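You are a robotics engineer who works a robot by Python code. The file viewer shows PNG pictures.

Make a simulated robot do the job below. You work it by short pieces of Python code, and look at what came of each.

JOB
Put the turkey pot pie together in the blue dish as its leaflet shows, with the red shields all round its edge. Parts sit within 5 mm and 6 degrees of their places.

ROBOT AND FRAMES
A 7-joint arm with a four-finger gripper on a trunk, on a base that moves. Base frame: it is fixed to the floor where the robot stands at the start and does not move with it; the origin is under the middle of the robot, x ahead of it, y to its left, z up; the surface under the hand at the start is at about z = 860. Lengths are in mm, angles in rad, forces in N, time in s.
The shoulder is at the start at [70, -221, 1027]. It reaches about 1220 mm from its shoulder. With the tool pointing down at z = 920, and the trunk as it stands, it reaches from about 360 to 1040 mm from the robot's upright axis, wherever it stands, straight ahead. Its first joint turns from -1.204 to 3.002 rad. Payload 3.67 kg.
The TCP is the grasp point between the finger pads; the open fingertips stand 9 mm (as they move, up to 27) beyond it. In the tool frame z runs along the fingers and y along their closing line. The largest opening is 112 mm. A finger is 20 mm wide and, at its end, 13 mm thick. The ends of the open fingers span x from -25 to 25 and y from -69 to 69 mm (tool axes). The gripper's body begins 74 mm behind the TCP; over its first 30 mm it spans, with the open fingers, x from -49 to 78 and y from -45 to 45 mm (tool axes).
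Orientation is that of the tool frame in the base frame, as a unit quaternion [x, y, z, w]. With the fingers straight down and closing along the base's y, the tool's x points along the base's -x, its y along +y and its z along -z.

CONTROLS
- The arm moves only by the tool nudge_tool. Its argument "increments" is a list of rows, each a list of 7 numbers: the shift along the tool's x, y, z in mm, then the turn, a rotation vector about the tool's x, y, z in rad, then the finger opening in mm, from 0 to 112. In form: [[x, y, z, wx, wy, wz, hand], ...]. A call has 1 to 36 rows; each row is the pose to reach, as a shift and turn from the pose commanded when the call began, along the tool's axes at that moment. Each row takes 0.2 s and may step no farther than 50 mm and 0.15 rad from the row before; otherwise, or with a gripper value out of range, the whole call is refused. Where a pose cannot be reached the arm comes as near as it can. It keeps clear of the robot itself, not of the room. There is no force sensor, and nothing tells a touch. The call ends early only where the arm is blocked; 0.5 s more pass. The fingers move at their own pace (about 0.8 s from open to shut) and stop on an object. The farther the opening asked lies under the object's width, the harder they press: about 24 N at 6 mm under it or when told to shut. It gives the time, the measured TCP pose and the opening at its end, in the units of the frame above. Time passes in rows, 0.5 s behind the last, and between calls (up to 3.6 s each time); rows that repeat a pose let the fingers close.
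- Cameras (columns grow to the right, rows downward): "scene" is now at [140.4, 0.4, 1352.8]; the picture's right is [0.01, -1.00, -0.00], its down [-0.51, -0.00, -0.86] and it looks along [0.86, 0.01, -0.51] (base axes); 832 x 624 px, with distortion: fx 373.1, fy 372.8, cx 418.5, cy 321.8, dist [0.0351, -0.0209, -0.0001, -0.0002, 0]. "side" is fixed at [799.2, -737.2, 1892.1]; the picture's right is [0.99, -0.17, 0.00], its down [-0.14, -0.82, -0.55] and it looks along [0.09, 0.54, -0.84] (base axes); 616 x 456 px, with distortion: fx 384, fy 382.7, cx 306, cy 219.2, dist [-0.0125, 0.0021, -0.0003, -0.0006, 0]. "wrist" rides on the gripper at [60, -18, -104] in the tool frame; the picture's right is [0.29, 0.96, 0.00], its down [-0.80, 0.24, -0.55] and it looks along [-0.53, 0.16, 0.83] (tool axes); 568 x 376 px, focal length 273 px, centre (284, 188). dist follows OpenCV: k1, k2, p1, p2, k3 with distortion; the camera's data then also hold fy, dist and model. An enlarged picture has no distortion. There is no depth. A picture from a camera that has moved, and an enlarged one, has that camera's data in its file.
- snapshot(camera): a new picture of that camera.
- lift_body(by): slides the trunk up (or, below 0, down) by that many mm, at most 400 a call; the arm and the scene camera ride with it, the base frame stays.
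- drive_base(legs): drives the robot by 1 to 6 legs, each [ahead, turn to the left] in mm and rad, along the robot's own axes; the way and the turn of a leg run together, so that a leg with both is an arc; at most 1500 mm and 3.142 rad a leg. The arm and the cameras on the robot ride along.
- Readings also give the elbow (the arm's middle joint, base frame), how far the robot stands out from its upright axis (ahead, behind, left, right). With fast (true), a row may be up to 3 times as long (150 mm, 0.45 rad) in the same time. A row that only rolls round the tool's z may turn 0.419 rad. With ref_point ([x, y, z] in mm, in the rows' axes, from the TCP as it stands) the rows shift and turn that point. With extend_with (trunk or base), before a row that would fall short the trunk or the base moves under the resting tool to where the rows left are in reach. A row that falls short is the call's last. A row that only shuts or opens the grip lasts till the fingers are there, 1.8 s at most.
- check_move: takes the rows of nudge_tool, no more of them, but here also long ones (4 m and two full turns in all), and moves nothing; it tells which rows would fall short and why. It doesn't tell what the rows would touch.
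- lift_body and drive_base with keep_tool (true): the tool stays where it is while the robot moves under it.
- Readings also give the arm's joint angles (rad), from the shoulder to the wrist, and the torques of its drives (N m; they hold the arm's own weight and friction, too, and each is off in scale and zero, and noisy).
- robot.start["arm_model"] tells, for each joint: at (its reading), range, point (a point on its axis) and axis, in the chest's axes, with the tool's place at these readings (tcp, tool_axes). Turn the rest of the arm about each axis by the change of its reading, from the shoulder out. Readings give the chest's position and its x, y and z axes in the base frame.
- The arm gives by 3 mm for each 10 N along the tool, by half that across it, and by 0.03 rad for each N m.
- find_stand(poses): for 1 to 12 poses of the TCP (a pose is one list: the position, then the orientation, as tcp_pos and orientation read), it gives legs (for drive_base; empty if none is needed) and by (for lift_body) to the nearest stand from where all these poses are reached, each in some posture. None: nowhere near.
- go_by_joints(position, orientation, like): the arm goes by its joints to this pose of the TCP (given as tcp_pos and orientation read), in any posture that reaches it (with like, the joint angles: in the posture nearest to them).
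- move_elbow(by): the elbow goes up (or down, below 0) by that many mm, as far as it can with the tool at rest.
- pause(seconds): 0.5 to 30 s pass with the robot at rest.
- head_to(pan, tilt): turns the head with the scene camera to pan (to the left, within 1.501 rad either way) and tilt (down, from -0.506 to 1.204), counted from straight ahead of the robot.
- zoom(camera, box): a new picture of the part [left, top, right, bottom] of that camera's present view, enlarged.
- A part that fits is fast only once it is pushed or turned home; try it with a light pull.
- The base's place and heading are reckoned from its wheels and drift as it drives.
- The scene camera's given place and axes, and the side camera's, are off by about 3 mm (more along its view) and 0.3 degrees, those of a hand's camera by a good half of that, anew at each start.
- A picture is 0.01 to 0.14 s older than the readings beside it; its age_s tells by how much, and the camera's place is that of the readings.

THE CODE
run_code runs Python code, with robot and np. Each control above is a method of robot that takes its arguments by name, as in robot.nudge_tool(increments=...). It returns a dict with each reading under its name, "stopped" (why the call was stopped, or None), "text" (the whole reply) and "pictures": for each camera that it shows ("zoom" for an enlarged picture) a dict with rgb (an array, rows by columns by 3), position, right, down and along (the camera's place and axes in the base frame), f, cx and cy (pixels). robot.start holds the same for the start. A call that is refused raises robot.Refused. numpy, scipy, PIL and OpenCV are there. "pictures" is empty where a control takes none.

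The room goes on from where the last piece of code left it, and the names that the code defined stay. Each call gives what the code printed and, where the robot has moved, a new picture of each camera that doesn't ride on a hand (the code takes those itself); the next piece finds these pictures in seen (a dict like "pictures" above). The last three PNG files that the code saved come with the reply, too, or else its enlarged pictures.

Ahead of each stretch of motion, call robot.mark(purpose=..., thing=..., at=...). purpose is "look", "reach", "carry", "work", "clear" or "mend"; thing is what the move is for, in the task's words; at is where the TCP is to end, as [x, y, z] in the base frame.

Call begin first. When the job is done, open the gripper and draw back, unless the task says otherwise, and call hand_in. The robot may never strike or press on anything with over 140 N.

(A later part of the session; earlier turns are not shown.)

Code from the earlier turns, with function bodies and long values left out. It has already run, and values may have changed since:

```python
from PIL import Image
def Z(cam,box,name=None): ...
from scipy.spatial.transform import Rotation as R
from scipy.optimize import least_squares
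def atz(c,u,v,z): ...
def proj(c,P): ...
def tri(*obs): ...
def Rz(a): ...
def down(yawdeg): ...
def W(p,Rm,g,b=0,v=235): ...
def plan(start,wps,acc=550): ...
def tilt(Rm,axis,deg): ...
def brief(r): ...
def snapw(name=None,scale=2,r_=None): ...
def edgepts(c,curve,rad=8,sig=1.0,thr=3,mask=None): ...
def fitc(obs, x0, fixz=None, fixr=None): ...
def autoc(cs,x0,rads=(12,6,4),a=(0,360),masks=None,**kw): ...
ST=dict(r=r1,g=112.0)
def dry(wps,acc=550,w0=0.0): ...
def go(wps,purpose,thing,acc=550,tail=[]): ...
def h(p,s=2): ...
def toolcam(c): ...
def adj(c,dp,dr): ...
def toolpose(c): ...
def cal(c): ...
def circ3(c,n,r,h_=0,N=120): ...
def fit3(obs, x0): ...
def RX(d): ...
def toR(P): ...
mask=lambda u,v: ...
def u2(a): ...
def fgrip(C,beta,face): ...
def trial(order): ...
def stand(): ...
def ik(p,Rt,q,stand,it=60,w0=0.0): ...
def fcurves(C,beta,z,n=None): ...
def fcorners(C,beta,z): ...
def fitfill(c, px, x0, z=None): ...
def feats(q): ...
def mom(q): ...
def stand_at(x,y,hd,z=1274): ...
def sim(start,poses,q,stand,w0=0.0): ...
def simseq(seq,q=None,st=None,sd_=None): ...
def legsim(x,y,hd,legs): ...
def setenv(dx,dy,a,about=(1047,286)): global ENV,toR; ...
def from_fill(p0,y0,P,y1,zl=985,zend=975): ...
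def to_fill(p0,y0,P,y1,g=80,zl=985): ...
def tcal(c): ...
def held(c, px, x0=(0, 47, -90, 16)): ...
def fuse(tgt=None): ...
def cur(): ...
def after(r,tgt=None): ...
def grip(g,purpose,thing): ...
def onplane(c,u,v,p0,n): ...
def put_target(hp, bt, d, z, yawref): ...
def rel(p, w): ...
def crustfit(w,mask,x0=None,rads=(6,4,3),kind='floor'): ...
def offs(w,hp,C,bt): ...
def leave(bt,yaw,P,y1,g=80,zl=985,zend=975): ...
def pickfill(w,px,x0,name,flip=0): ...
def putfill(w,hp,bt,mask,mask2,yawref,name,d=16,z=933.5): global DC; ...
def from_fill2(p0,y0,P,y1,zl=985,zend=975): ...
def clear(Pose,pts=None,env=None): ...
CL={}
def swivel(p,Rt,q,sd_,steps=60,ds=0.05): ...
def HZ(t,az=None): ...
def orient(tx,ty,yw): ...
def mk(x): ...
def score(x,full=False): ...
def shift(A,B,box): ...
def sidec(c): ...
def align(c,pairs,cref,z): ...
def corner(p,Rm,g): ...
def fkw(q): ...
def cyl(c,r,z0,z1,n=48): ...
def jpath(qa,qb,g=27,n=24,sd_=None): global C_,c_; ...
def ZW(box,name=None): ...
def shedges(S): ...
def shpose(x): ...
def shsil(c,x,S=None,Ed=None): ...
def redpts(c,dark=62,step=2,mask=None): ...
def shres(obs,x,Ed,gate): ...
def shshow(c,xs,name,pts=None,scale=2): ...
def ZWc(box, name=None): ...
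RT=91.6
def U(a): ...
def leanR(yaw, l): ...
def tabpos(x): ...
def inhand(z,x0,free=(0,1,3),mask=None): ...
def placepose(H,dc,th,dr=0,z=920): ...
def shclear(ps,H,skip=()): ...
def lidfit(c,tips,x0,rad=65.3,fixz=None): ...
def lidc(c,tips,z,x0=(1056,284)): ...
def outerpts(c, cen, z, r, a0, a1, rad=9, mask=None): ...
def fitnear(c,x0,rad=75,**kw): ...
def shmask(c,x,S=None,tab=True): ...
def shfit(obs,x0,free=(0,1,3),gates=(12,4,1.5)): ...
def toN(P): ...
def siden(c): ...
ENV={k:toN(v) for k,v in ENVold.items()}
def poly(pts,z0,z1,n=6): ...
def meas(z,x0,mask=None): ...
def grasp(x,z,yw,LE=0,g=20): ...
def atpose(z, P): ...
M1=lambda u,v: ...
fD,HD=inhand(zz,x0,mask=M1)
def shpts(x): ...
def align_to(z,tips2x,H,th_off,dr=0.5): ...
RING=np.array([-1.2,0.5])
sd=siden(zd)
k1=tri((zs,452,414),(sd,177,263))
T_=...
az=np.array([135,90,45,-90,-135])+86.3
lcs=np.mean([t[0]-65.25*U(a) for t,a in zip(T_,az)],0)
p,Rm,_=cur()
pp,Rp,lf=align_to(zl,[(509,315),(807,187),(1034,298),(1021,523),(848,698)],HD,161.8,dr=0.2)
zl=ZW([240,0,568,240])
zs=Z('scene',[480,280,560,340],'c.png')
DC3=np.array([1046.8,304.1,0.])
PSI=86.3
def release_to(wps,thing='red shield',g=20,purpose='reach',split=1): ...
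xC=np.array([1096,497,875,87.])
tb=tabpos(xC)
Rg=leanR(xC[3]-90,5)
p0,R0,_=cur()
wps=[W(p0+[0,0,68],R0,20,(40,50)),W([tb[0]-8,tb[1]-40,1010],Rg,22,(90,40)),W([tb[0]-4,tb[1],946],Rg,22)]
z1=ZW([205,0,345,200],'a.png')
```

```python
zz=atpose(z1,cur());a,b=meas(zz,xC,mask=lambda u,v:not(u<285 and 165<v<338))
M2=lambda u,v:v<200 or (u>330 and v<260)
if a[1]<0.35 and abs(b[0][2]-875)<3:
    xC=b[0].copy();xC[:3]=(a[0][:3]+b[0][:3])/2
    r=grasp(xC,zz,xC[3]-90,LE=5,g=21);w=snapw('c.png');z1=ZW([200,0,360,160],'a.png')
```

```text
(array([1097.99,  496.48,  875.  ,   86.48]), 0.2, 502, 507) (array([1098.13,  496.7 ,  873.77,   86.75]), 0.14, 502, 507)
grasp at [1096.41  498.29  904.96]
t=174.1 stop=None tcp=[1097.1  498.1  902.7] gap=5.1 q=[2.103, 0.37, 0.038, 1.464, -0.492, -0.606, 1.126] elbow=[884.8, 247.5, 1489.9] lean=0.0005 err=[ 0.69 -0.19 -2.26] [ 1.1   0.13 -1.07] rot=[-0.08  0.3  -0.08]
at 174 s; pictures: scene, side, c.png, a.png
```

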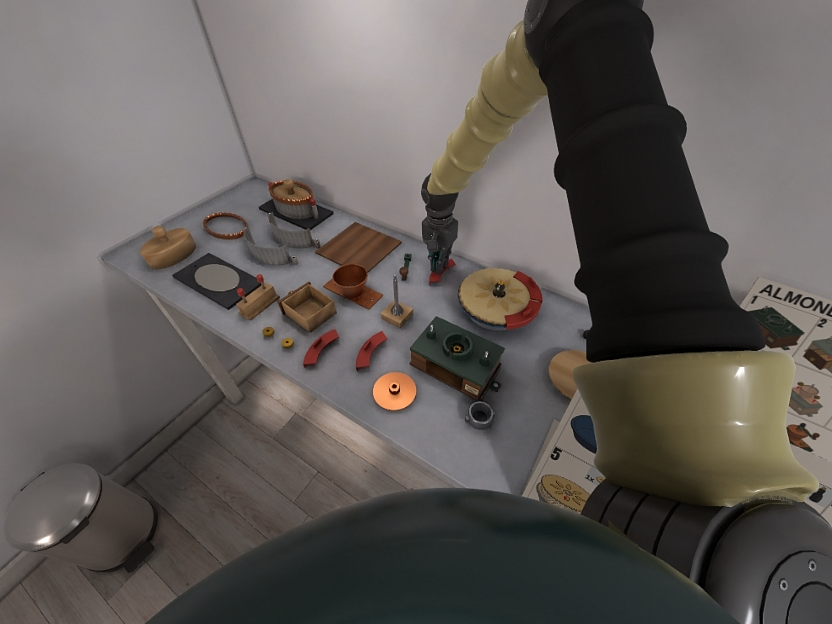

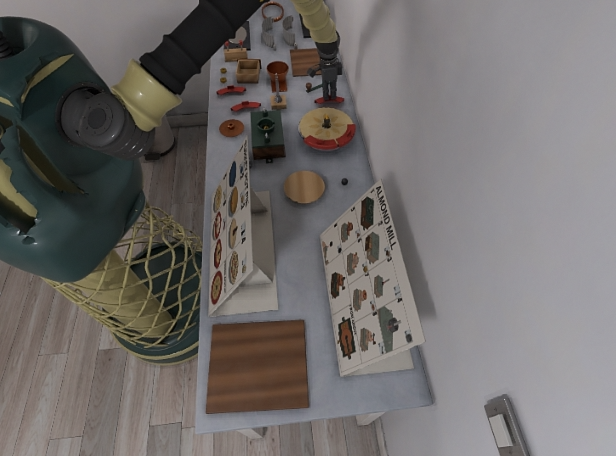

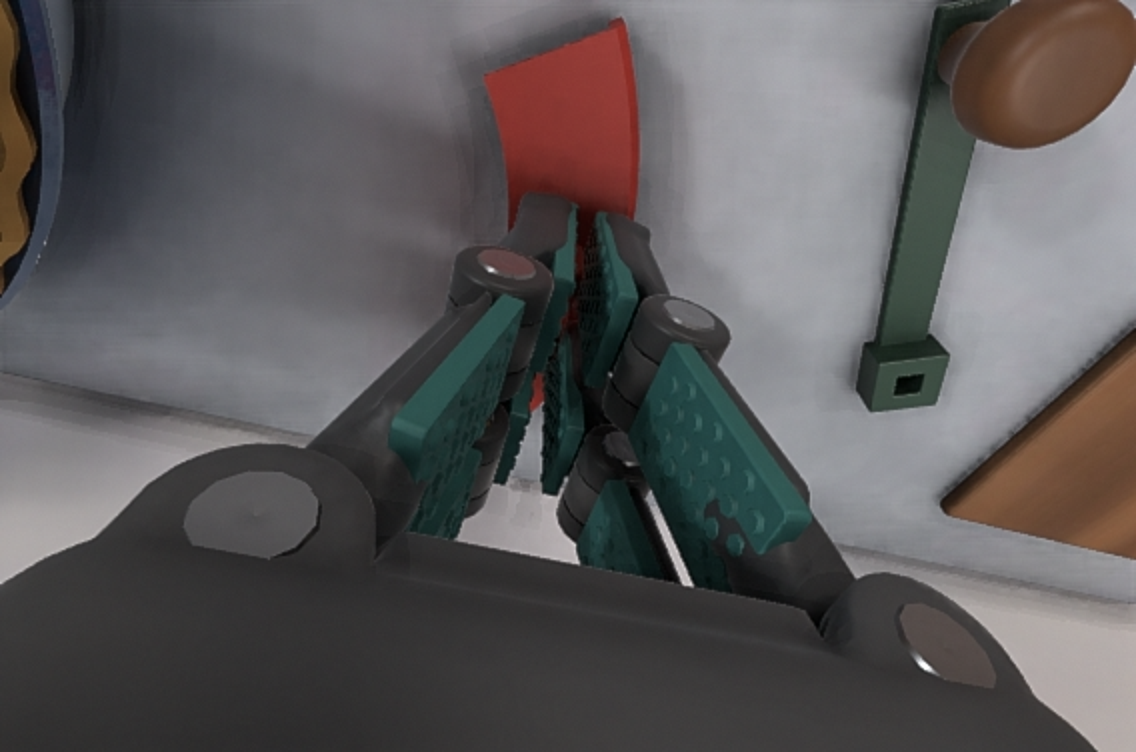

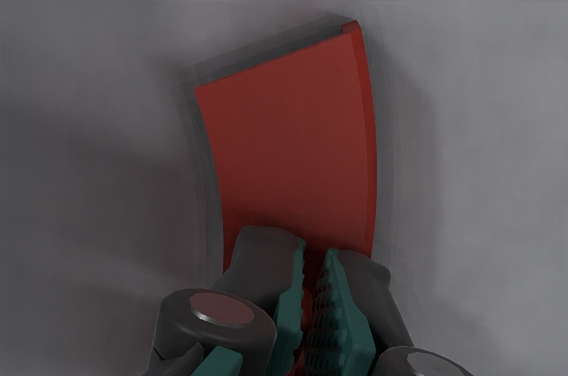

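```python
M2=lambda u,v:v<215 or (u>362 and v<250) or (u<228 and v<260)
zz=atpose(z1,cur());x0=xC.copy();x0[2]=874.5
fC,HC=inhand(zz,x0,mask=M2);print(fC,HC[0]+HC[1]@[RT,0,0],np.degrees(R.from_matrix(HC[1]).as_euler('zyx')))
f2,H2=inhand(zz,fC[0],free=(0,1,2,3),mask=M2);print(f2,H2[0]+H2[1]@[RT,0,0])
pp,Rp=placepose(HC,DC3,PSI-54,0.5,z=917.5);print(pp)
p0,R0,_=cur()
wps=[W(p0+[-3,-3,78],leanR(-10,5),0,(35,45)),W(pp+[-12,22,38],leanR(-55,5),0,(40,14)),W(pp+[0,0,20],Rp,0,v=120)]
q_,s_,o_=simseq([('carry',wps)]);sc=shclear(plan(cur(),wps),HC,skip=('table',));print(sc)
for P in plan(cur(),wps):clear(P);print(P[0].round(),CL['wall'])
if o_[0]['clear'][0]>=10 and sc[0][1][0]>=6:
    r=go(wps,'carry','red shield')
    w=snapw('c.png');zl=ZW([0,0,328,240]);Image.fromarray(zl['rgb']).resize((1136,752),Image.BICUBIC).save('a.png');zs=Z('scene',[450,245,560,335],'b.png');zd=Z('side',[294,95,362,156])
```

```text
(array([1098.04,  496.08,  874.5 ,   86.88]), 0.17, 281, 281) [ 1.32 -0.49 29.34] [-89.84  -4.82 179.94]
(array([1098.07,  496.08,  874.17,   86.87]), 0.17, 281, 281) [ 1.31 -0.49 29.67]
[1124.47  354.58  946.83]
carry [ 2.29  0.36 -0.25  1.64 -0.2  -0.61  1.72] n 10 err 0.1 (8, 'wall', 'body', 9) mar 0.67 1 dq 0.09 [ 863.  206. 1564.] mom 22.6 22.6
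[('sE', (8, 9)), ('pie', (9, 9)), ('wall', (26, 9)), ('sD', (95, 9))]
[1096.  498.  918.] (49, 'body')
[1095.  496.  952.] (51, 'body')
[1096.  483.  981.] (46, 'body')
[1099.  463.  983.] (41, 'body')
[1102.  443.  983.] (35, 'body')
[1105.  422.  984.] (32, 'body')
[1108.  402.  984.] (29, 'body')
[1112.  382.  984.] (24, 'body')
[1120.  363.  974.] (15, 'body')
[1124.  355.  967.] (8, 'body')
at 174 s; pictures: none, as the robot has not moved
```

```python
cw_=cal(atpose(w,cur()))
za=atpose(ZW([0,160,170,250],'a.png'),cur());zb=atpose(ZW([410,245,568,335],'b.png'),cur())
for u,v in[(0,375),(150,403),(300,432),(850,549),(1000,577),(1130,600)]:print(atz(cw_,*h((u,v)),860))
wl=ENV['wall'];k=np.abs(wl[:,2]-1000)<25
for y in(250,350,450,650):j=np.argmin(np.abs(wl[k][:,1]-y));print(wl[k][j])
zw2=Z('scene',[400,220,620,330],'c.png')
```

```text
[1187.71  320.24  860.  ]
[1187.74  368.68  860.  ]
[1188.3   420.32  860.  ]
[1197.46  649.22  860.  ]
[1197.88  723.64  860.  ]
[1197.4   792.32  860.  ]
[1177.37  243.71  977.21]
[1181.74  342.59 1016.28]
[1186.11  441.47  977.21]
[1195.73  659.01  977.21]
at 174 s; pictures: a.png, b.png, c.png
```

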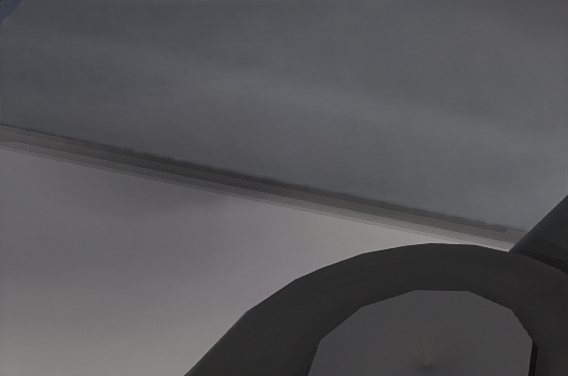

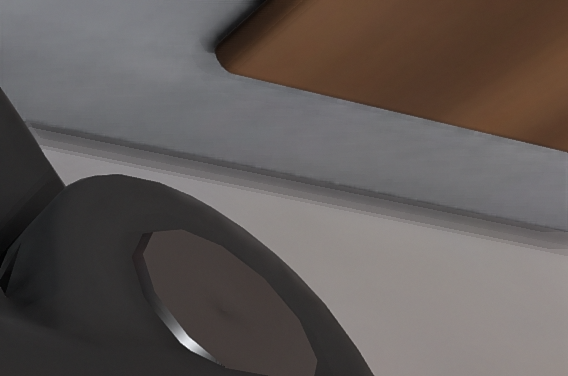

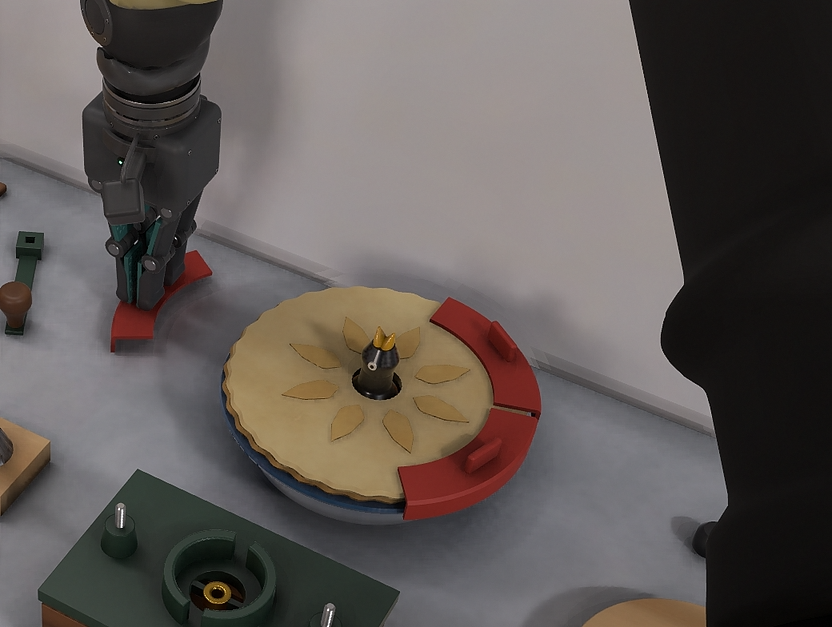

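```python
ENV['wall']=ENV['wall']+[5,0,0]
r=go(wps,'carry','red shield')
w=snapw('c.png');zl=ZW([0,0,328,240]);Image.fromarray(zl['rgb']).resize((1136,752),Image.BICUBIC).save('a.png');zs=Z('scene',[450,245,560,335],'b.png');zd=Z('side',[294,95,362,156])
```

```text
t=176.6 stop=None tcp=[1123.6  355.5  965.6] gap=5.1 q=[2.281, 0.349, -0.255, 1.637, -0.197, -0.602, 1.714] elbow=[864.7, 208.9, 1564.6] lean=0.0004 err=[-0.87  0.92 -1.23] [ 0.04 -0.28 -0.25] rot=[-0.11 -0.13  0.32]
at 177 s; pictures: scene, side, c.png, a.png, b.png
```

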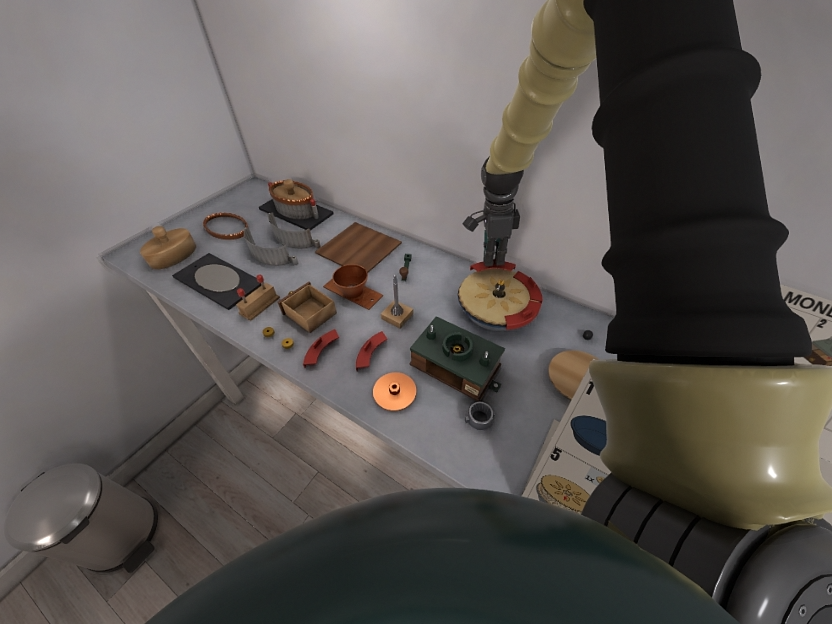

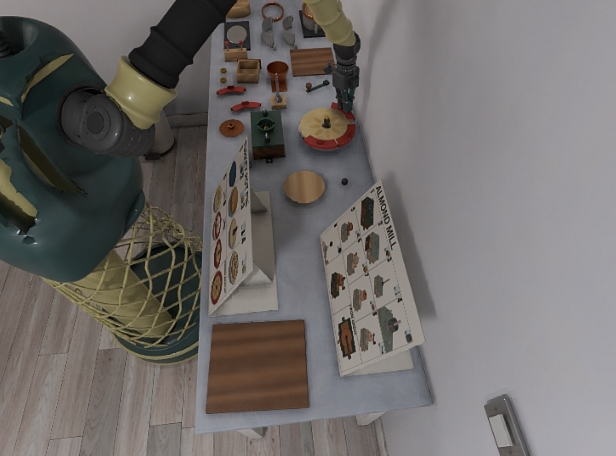

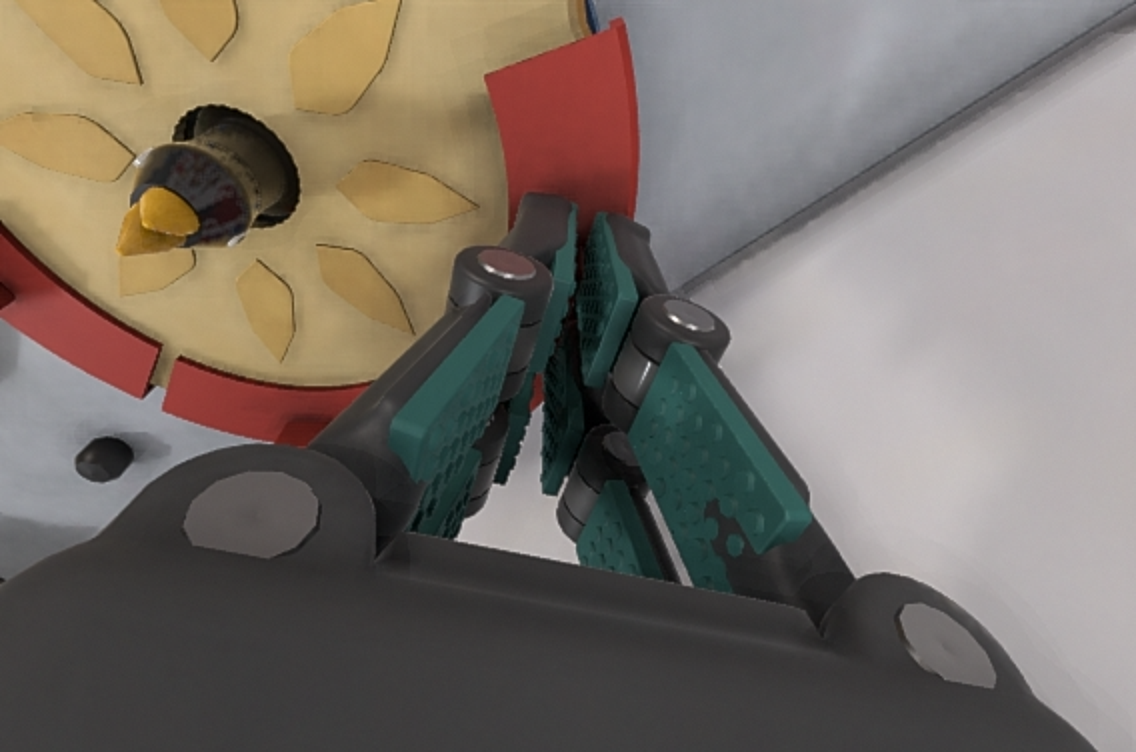

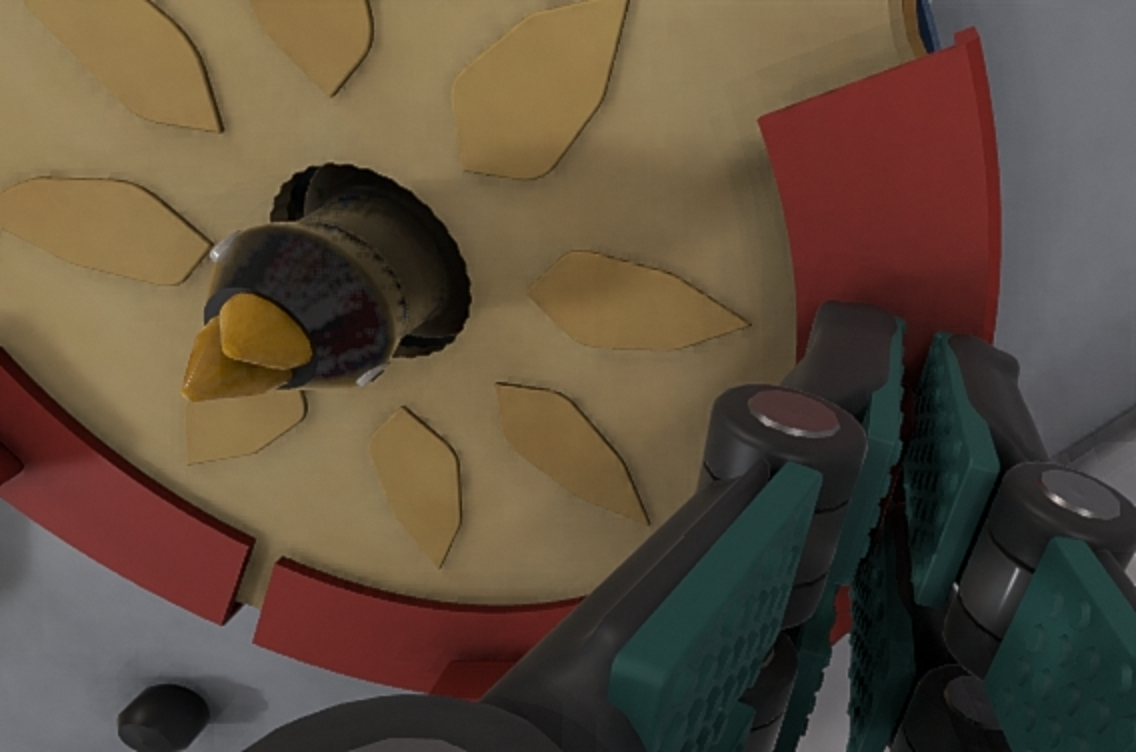

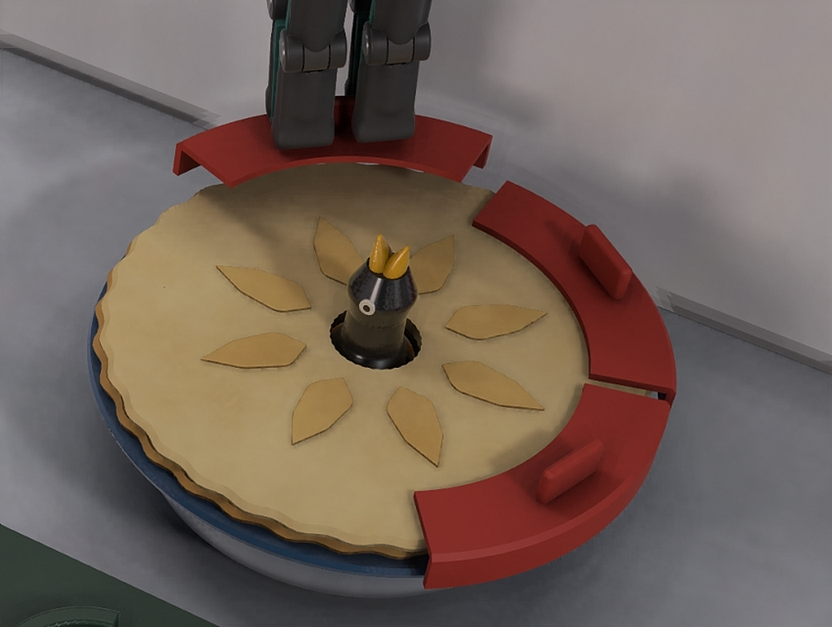

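```python
Image.fromarray(zd['rgb']).resize((1232,912),Image.BICUBIC).save('b.png')
def lidfit2(c,outer,inner,x0,rin=None):
    tips=np.array(list(outer)+list(inner),float)/2-0.25;P=np.array([atz(c,u,v,x0[2]) for u,v in tips]);k=np.round((np.degrees(np.arctan2(P[:,1]-x0[1],P[:,0]-x0[0]))-x0[3])/45)
    def res(x):
        rr=[65.25]*len(outer)+[x[4] if rin is None else rin]*len(inner)
        return np.r_[(proj(c,np.array([x[:3]+r_*U(x[3]+45*i) for i,r_ in zip(k,rr)]))-tips).ravel(),1e-3*(x[4]-23)]
    s=least_squares(res,np.r_[x0,23.]);return s.x.round(2),np.abs(s.fun).max().round(2)
def align2(z,outer,inner,H,th_off,dr=0.2):
    lf=lidfit2(cal(atpose(z,cur())),outer,inner,[*DC3[:2],915.3,PSI]);p,Rm,_=cur();o=p+Rm@H[0];Rs=Rm@H[1]
    th=lf[0][3]+th_off;pp,Rp=placepose(H,lf[0][:2]+RING,th,dr,z=lf[0][2]+1.7)
    print('lid',lf,'shield centre',o.round(2),'az',np.degrees(np.arctan2(Rs[1,0],Rs[0,0])).round(2)%360,'want',th%360,'move',(pp-p).round(2));return pp,Rp,lf[0]
pp,Rp,lf=align2(zl,[(752,324),(650,525),(441,570),(187,464)],[(528,292),(497,382),(404,405),(465,170),(333,97),(222,132)],HC,-54)
p,Rm,_=cur()
for sg in(1,-1):print('wrist corner-lid',p+Rm@(HC[0]+HC[1]@(76*U(sg*34.75)))-lf[:3])
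c_w=cal(atpose(zl,cur()));print('placed corners',[(atz(c_w,u/2-.25,v/2-.25,lf[2]+2)-lf[:3]).round(1) for u,v in[(250,547),(279,564)]])
```

```text
lid (array([1049.79,  303.12,  918.52,   86.2 ,   26.09]), np.float64(0.8)) shield centre [1047.11  304.29  937.07] az 32.48 want 32.2 move [  1.9   -0.99 -16.79]
wrist corner-lid [26.73 71.25 18.41]
wrist corner-lid [73.26 -1.86 18.59]
placed corners [array([ 13.3, -73.8,   2. ]), array([ 19.4, -73.4,   2. ])]
at 177 s; pictures: b.png
```

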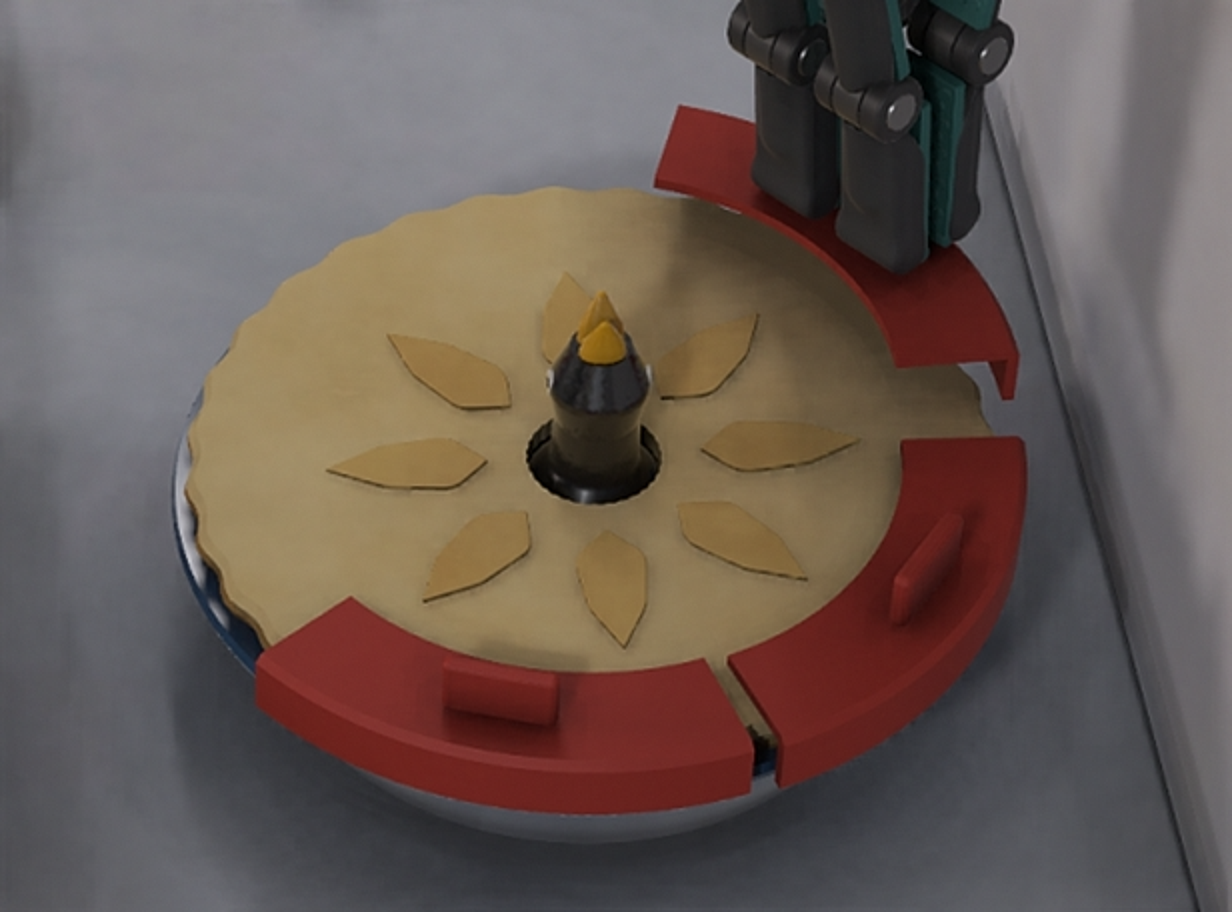

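```python
sd=siden(zd)
def T2(a,b):return tri((zs,*a),(sd,b[0]/2-.25,b[1]/2-.25))
LV=[((216,266),(566,272)),((319,216),(758,314)),((453,235),(859,441)),((547,313),(807,579)),((545,409),(625,648)),((438,466),(424,601)),((292,444),(327,471)),((202,358),(387,334))]
def lidst(LV):
    P=np.array([T2(a,b)[0] for a,b in LV]);cc=P.mean(0);an=np.degrees(np.arctan2(P[:,1]-cc[1],P[:,0]-cc[0]));ps_=85+np.mean((an-85+22.5)%45-22.5)
    print('lid',cc.round(2),ps_.round(2),np.linalg.norm(P-cc,axis=1).round(1),P[:,2].round(1));return cc,ps_
cc,ps_=lidst(LV)
def pol(P,cc,ps_):
    d=Rz(np.radians(PSI-ps_))@(P-cc);e=d[:2]-RING;return d.round(1),'R',np.linalg.norm(e).round(1),'az',((np.degrees(np.arctan2(e[1],e[0]))-PSI)%360).round(1)
for nm,a,b in[('C+',(229,181),(655,178)),('C-',(462,177),(894,358)),('E+',(473,220),(901,441)),('E-',(590,375),(729,658)),('D+',(584,385),(706,659)),('D-',(414,493),(352,597))]:
    t=T2(a,b);print(nm,pol(t[0],cc,ps_),t[1])
print([(a-34.75,a+34.75) for a in(306,234,162,90,18)])
print(lidfit2(c_w,[(752,324),(650,525),(441,570),(187,464)],[],[*DC3[:2],915.3,PSI]))
```

```text
lid [1049.38  300.08  913.56] 85.7 [65.7 65.8 65.5 65.5 65.8 65.6 65.6 65.5] [913.5 913.5 913.1 913.1 913.5 913.6 913.6 914.6]
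C+ (array([27.8, 73.5, 20.3]), 'R', np.float64(78.5), 'az', np.float64(342.0)) [0.5, 0.5]
C- (array([72.8, -0.5, 21.4]), 'R', np.float64(74.0), 'az', np.float64(272.9)) [0.3, 0.3]
E+ (array([74.9, -8. ,  1.6]), 'R', np.float64(76.5), 'az', np.float64(267.3)) [0.5, 0.5]
E- (array([ 19.2, -73.6,   0.8]), 'R', np.float64(76.9), 'az', np.float64(199.1)) [0.4, 0.4]
D+ (array([ 13.6, -73.4,   0.8]), 'R', np.float64(75.3), 'az', np.float64(195.0)) [0.2, 0.2]
D- (array([-66.6, -41.1,   1.5]), 'R', np.float64(77.5), 'az', np.float64(126.2)) [0.3, 0.3]
[(271.25, 340.75), (199.25, 268.75), (127.25, 196.75), (55.25, 124.75), (-16.75, 52.75)]
(array([1049.59,  303.26,  918.98,   86.36,   23.  ]), np.float64(0.43))
at 177 s; pictures: none, as the robot has not moved
```

```python
p0,R0,_=cur();pp=p0+[1.9,-3.0,-19.9];Rp=Rz(np.radians(-0.8))@R0
r=go([W(pp+[0,0,16],Rp,0,3,v=60),W(pp,Rp,0,v=45)],'carry','red shield')
w=snapw('c.png');zs=Z('scene',[450,245,560,335],'a.png');zd=Z('side',[294,95,362,156]);Image.fromarray(zd['rgb']).resize((1232,912),Image.BICUBIC).save('b.png')
```

```text
t=177.7 stop=None tcp=[1126.   351.9  946.1] gap=5.1 q=[2.251, 0.365, -0.246, 1.628, -0.206, -0.581, 1.735] elbow=[870.9, 210.5, 1549.7] lean=0.0004 err=[-0.09  0.11 -0.34] [ 0.16  1.   -0.1 ] rot=[ 0.3  -0.15 -0.23]
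at 178 s; pictures: scene, side, c.png, a.png, b.png
```

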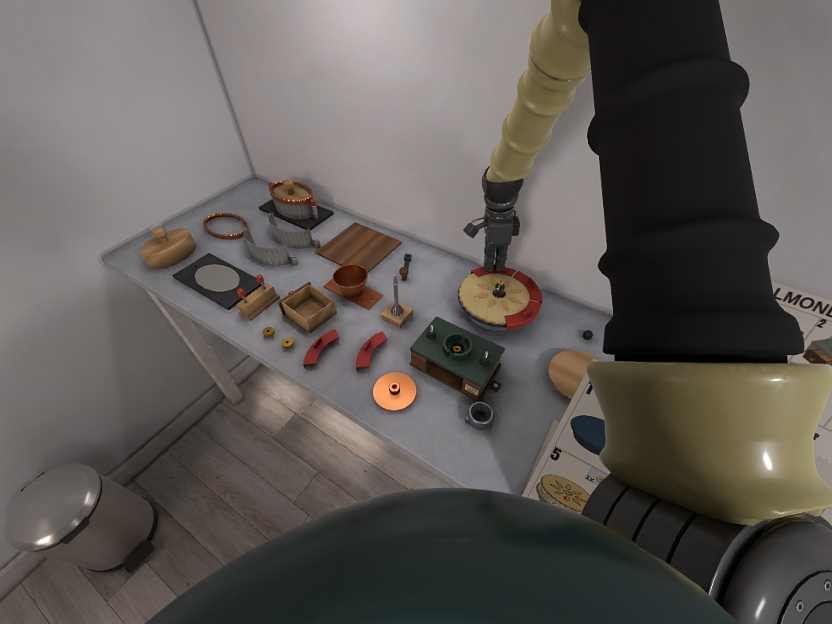

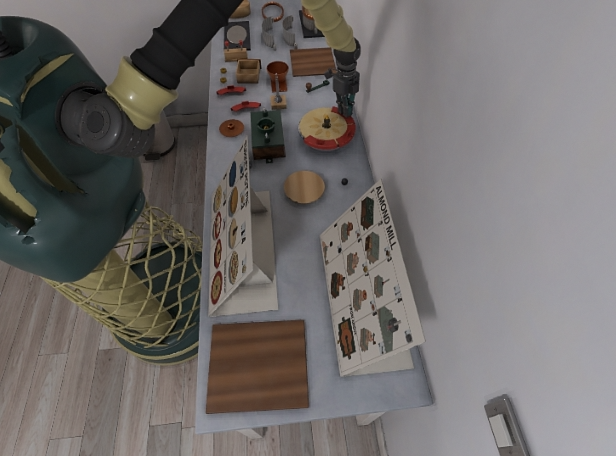

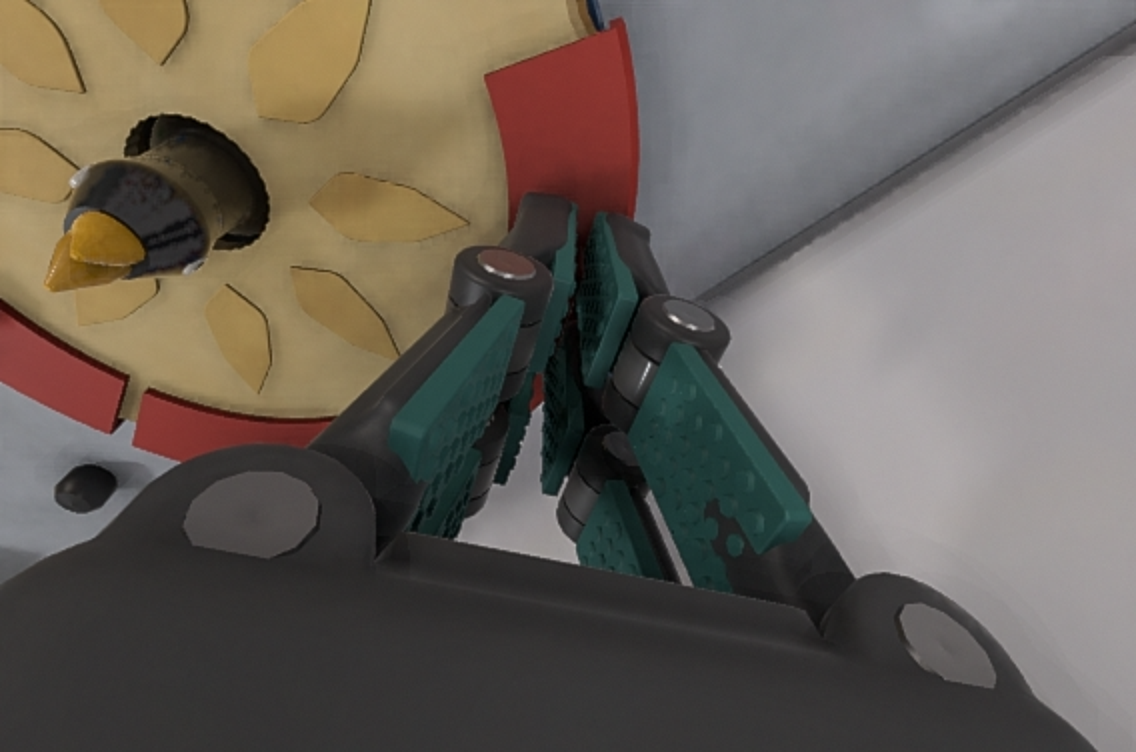

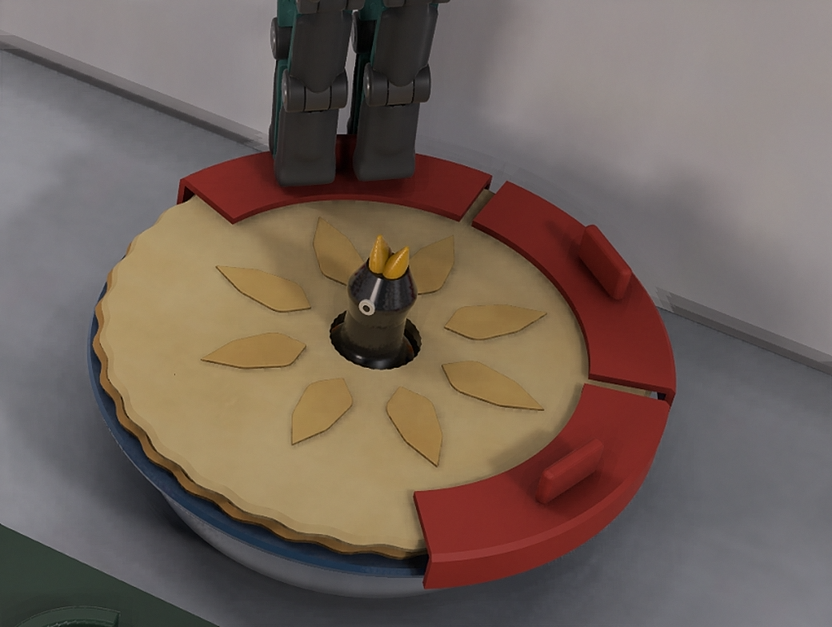

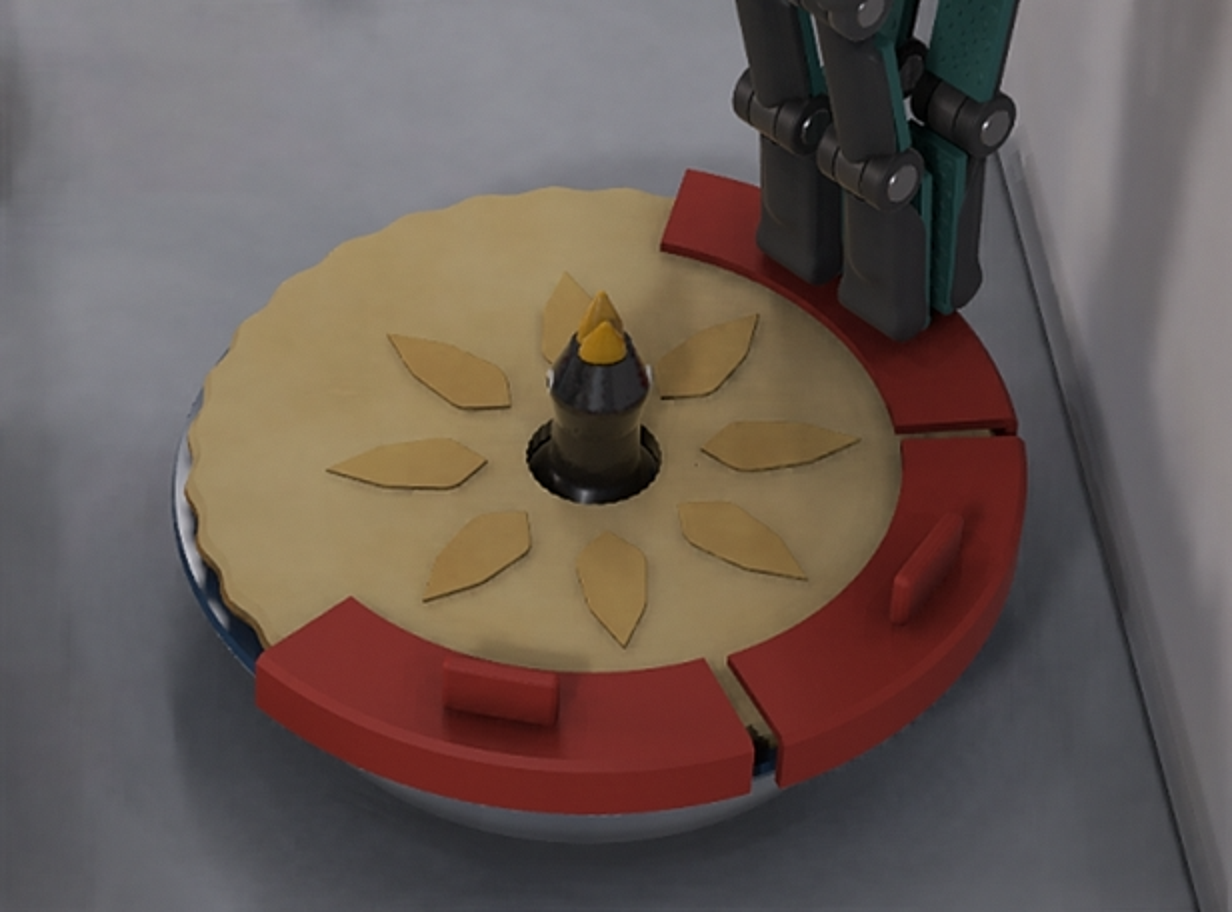

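```python
for nm,a,b in[('C+',(231,217),(661,244)),('C-',(459,217),(894,424))]:
    t=T2(a,b);print(nm,pol(t[0],cc,ps_),t[1])
ENV['sC']=shpts([*(DC3+90*U(PSI-54.7))[:2],918,PSI-54.7]);print(ENV['shaft'].mean(0))
xA=np.array([711,614.5,875,92.5]);tb=tabpos(xA);Rg=down(xA[3]-90);p0,R0,_=cur()
wps=[W(p0+[-4,0,60],R0,20,(35,50)),W([960,465,1085],down(-30),20,90),W([tb[0]+45,tb[1]-35,1068],Rg,20,(90,70)),W([tb[0],tb[1]-1,985],Rg,20,25),W([tb[0],tb[1]-1,945],Rg,20)]
q_,s_,o_=simseq([('down',[W([tb[0],tb[1],903.5],Rg,20)])],q=simseq([('toA',wps)])[0],st=(wps[-1]['P']))
st=cur();q_,info=sim(st,plan((p0,R0,20),wps)[2:],np.array(ST['r']['joint angles']),stand(),0.0);print(info)
if info['clear'][0]>15:
    r=release_to(wps)
    w=snapw('c.png');z1=ZW([205,0,345,200],'a.png');zd=Z('side',[294,95,362,156],'b.png')
```

```text
C+ (array([30. , 70.8,  1.8]), 'R', np.float64(76.9), 'az', np.float64(339.8)) [0.8, 0.8]
C- (array([74. , -3. ,  2.3]), 'R', np.float64(75.2), 'az', np.float64(271.0)) [0.2, 0.2]
[891.95 498.16 952.5 ]
toA [ 2.26 -0.07  0.27  1.83 -0.37 -0.47  1.49] n 16 err 0.0 (0, 'sC', 'fing', 0) mar 0.33 2 dq 0.06 [ 688.  367. 1578.] mom 22.7 -9.3
down [ 2.2  -0.09  0.25  1.8  -0.37 -0.42  1.5 ] n 3 err 0.0 (22, 'drawer', 'knu', 2) mar 0.31 2 dq 0.03 [ 690.  388. 1548.] mom -9.4 -9.9
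{'n': 14, 'err': 0.0, 'clear': (31, 'drawer', 'fing', 13), 'margin': array([0.47, 0.33, 2.28, 0.62, 2.5 , 1.35, 1.31]), 'dq': 0.06, 'elbow': array([ 688.,  367., 1578.]), 'mom': 20.1, 'momend': -9.3}
[ 2.26 -0.07  0.27  1.83 -0.37 -0.47  1.49] {'n': 14, 'err': 0.0, 'clear': (31, 'drawer', 'fing', 13), 'margin': array([0.47, 0.33, 2.28, 0.62, 2.5 , 1.35, 1.31]), 'dq': 0.06, 'elbow': array([ 688.,  367., 1578.]), 'mom': 20.1, 'momend': -9.3}
t=178.2 stop=None tcp=[1125.6  351.6  947.7] gap=19.7 q=[2.255, 0.368, -0.244, 1.628, -0.206, -0.583, 1.735] elbow=[872.7, 207.8, 1549.7] lean=0.0005 err=[-0.52 -0.56  1.41] [ 1.46 -0.67  1.16] rot=[ 0.3   0.05 -0.17]
t=181.9 stop=None tcp=[710.1 615.8 942.7] gap=20.0 q=[2.26, -0.075, 0.271, 1.824, -0.368, -0.469, 1.489] elbow=[687.4, 368.7, 1577.2] lean=-0.0001 err=[-0.83  0.7  -2.3 ] [-0.67 -0.36 -0.85] rot=[ 0.12 -0.23  0.02]
at 182 s; pictures: scene, side, c.png, a.png, b.png
```

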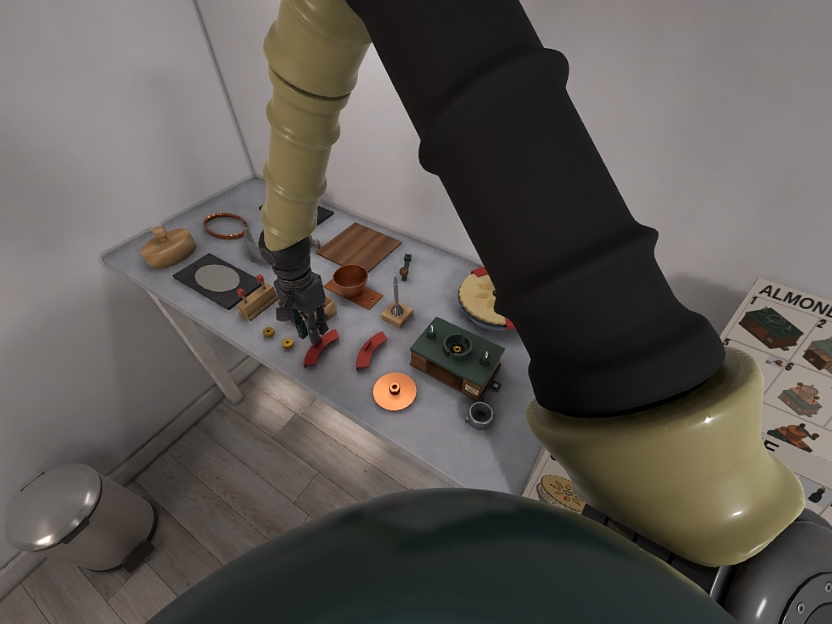

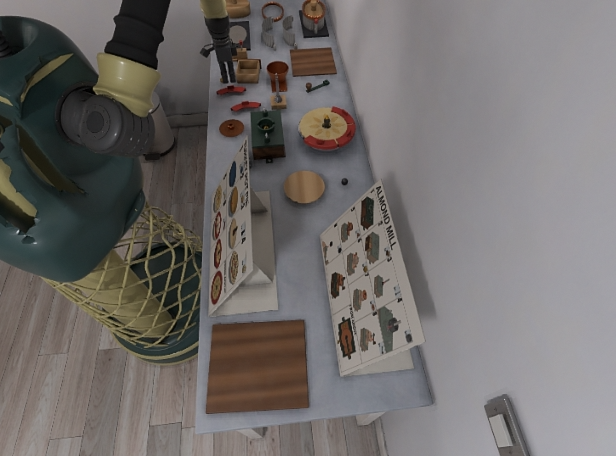

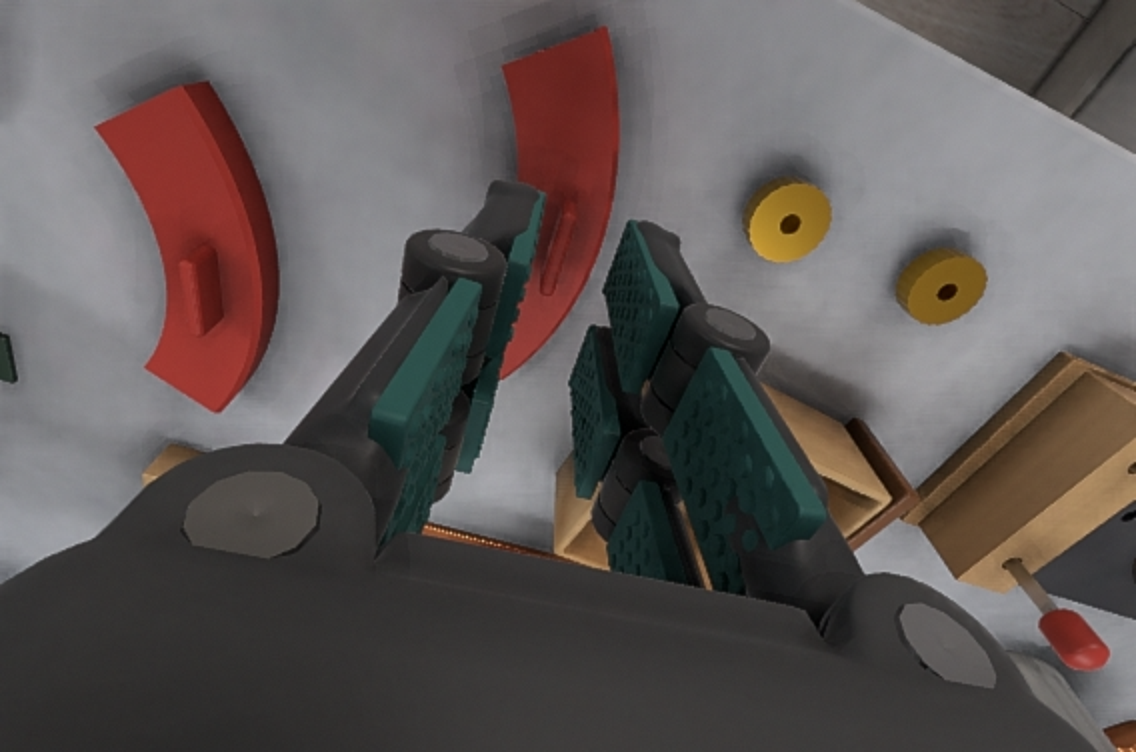

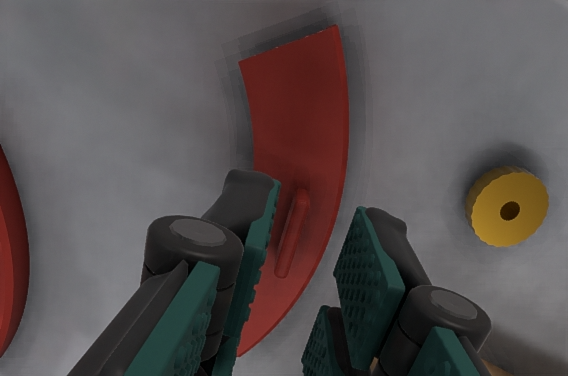

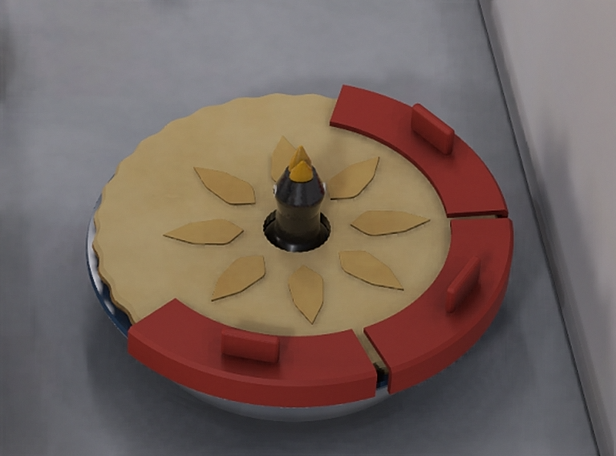

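```python
zB=atpose(ZW([30,25,160,215]),cur());aB,bB=meas(zB,np.array([763,508,875,95.]))
zz=atpose(z1,cur());a,b=meas(zz,xA,mask=lambda u,v:u>100 and not(u<285 and 165<v<348))
if a[1]<0.35 and abs(b[0][2]-875)<3:
    xA=b[0].copy();xA[:3]=(a[0][:3]+b[0][:3])/2
    r=grasp(xA,zz,xA[3]-90,LE=0,g=20);w=snapw('c.png');z1=ZW([200,0,360,160],'a.png')
    zz=atpose(z1,cur());x0=xA.copy()
    fA,HA=inhand(zz,x0,mask=M2);print(fA,HA[0]+HA[1]@[RT,0,0],np.degrees(R.from_matrix(HA[1]).as_euler('zyx')))
    f2,H2=inhand(zz,fA[0],free=(0,1,2,3),mask=M2);print(f2,H2[0]+H2[1]@[RT,0,0])
```

```text
(array([764.23, 506.94, 875.  ,  94.64]), 0.34, 640, 749) (array([763.96, 507.32, 875.95,  94.61]), 0.4, 724, 749)
(array([711.26, 611.84, 875.  ,  91.78]), 0.13, 457, 457) (array([711.22, 612.05, 873.76,  92.08]), 0.08, 457, 457)
grasp at [711.18 613.54 902.88]
t=183.3 stop=None tcp=[713.  613.2 902.9] gap=4.7 q=[2.197, -0.093, 0.246, 1.806, -0.361, -0.419, 1.489] elbow=[687.2, 385.2, 1546.5] lean=0.0002 err=[ 1.82 -0.34  0.02] [ 1.4  -0.34  0.26] rot=[-0.    0.11 -0.13]
(array([710.9 , 610.99, 874.38,  91.91]), 0.11, 274, 274) [ 1.44 -0.67 28.59] [-90.13  -0.01 179.99]
(array([710.89, 610.98, 875.04,  91.91]), 0.08, 274, 274) [ 1.45 -0.68 27.93]
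at 183 s; pictures: scene, side, c.png, a.png
```

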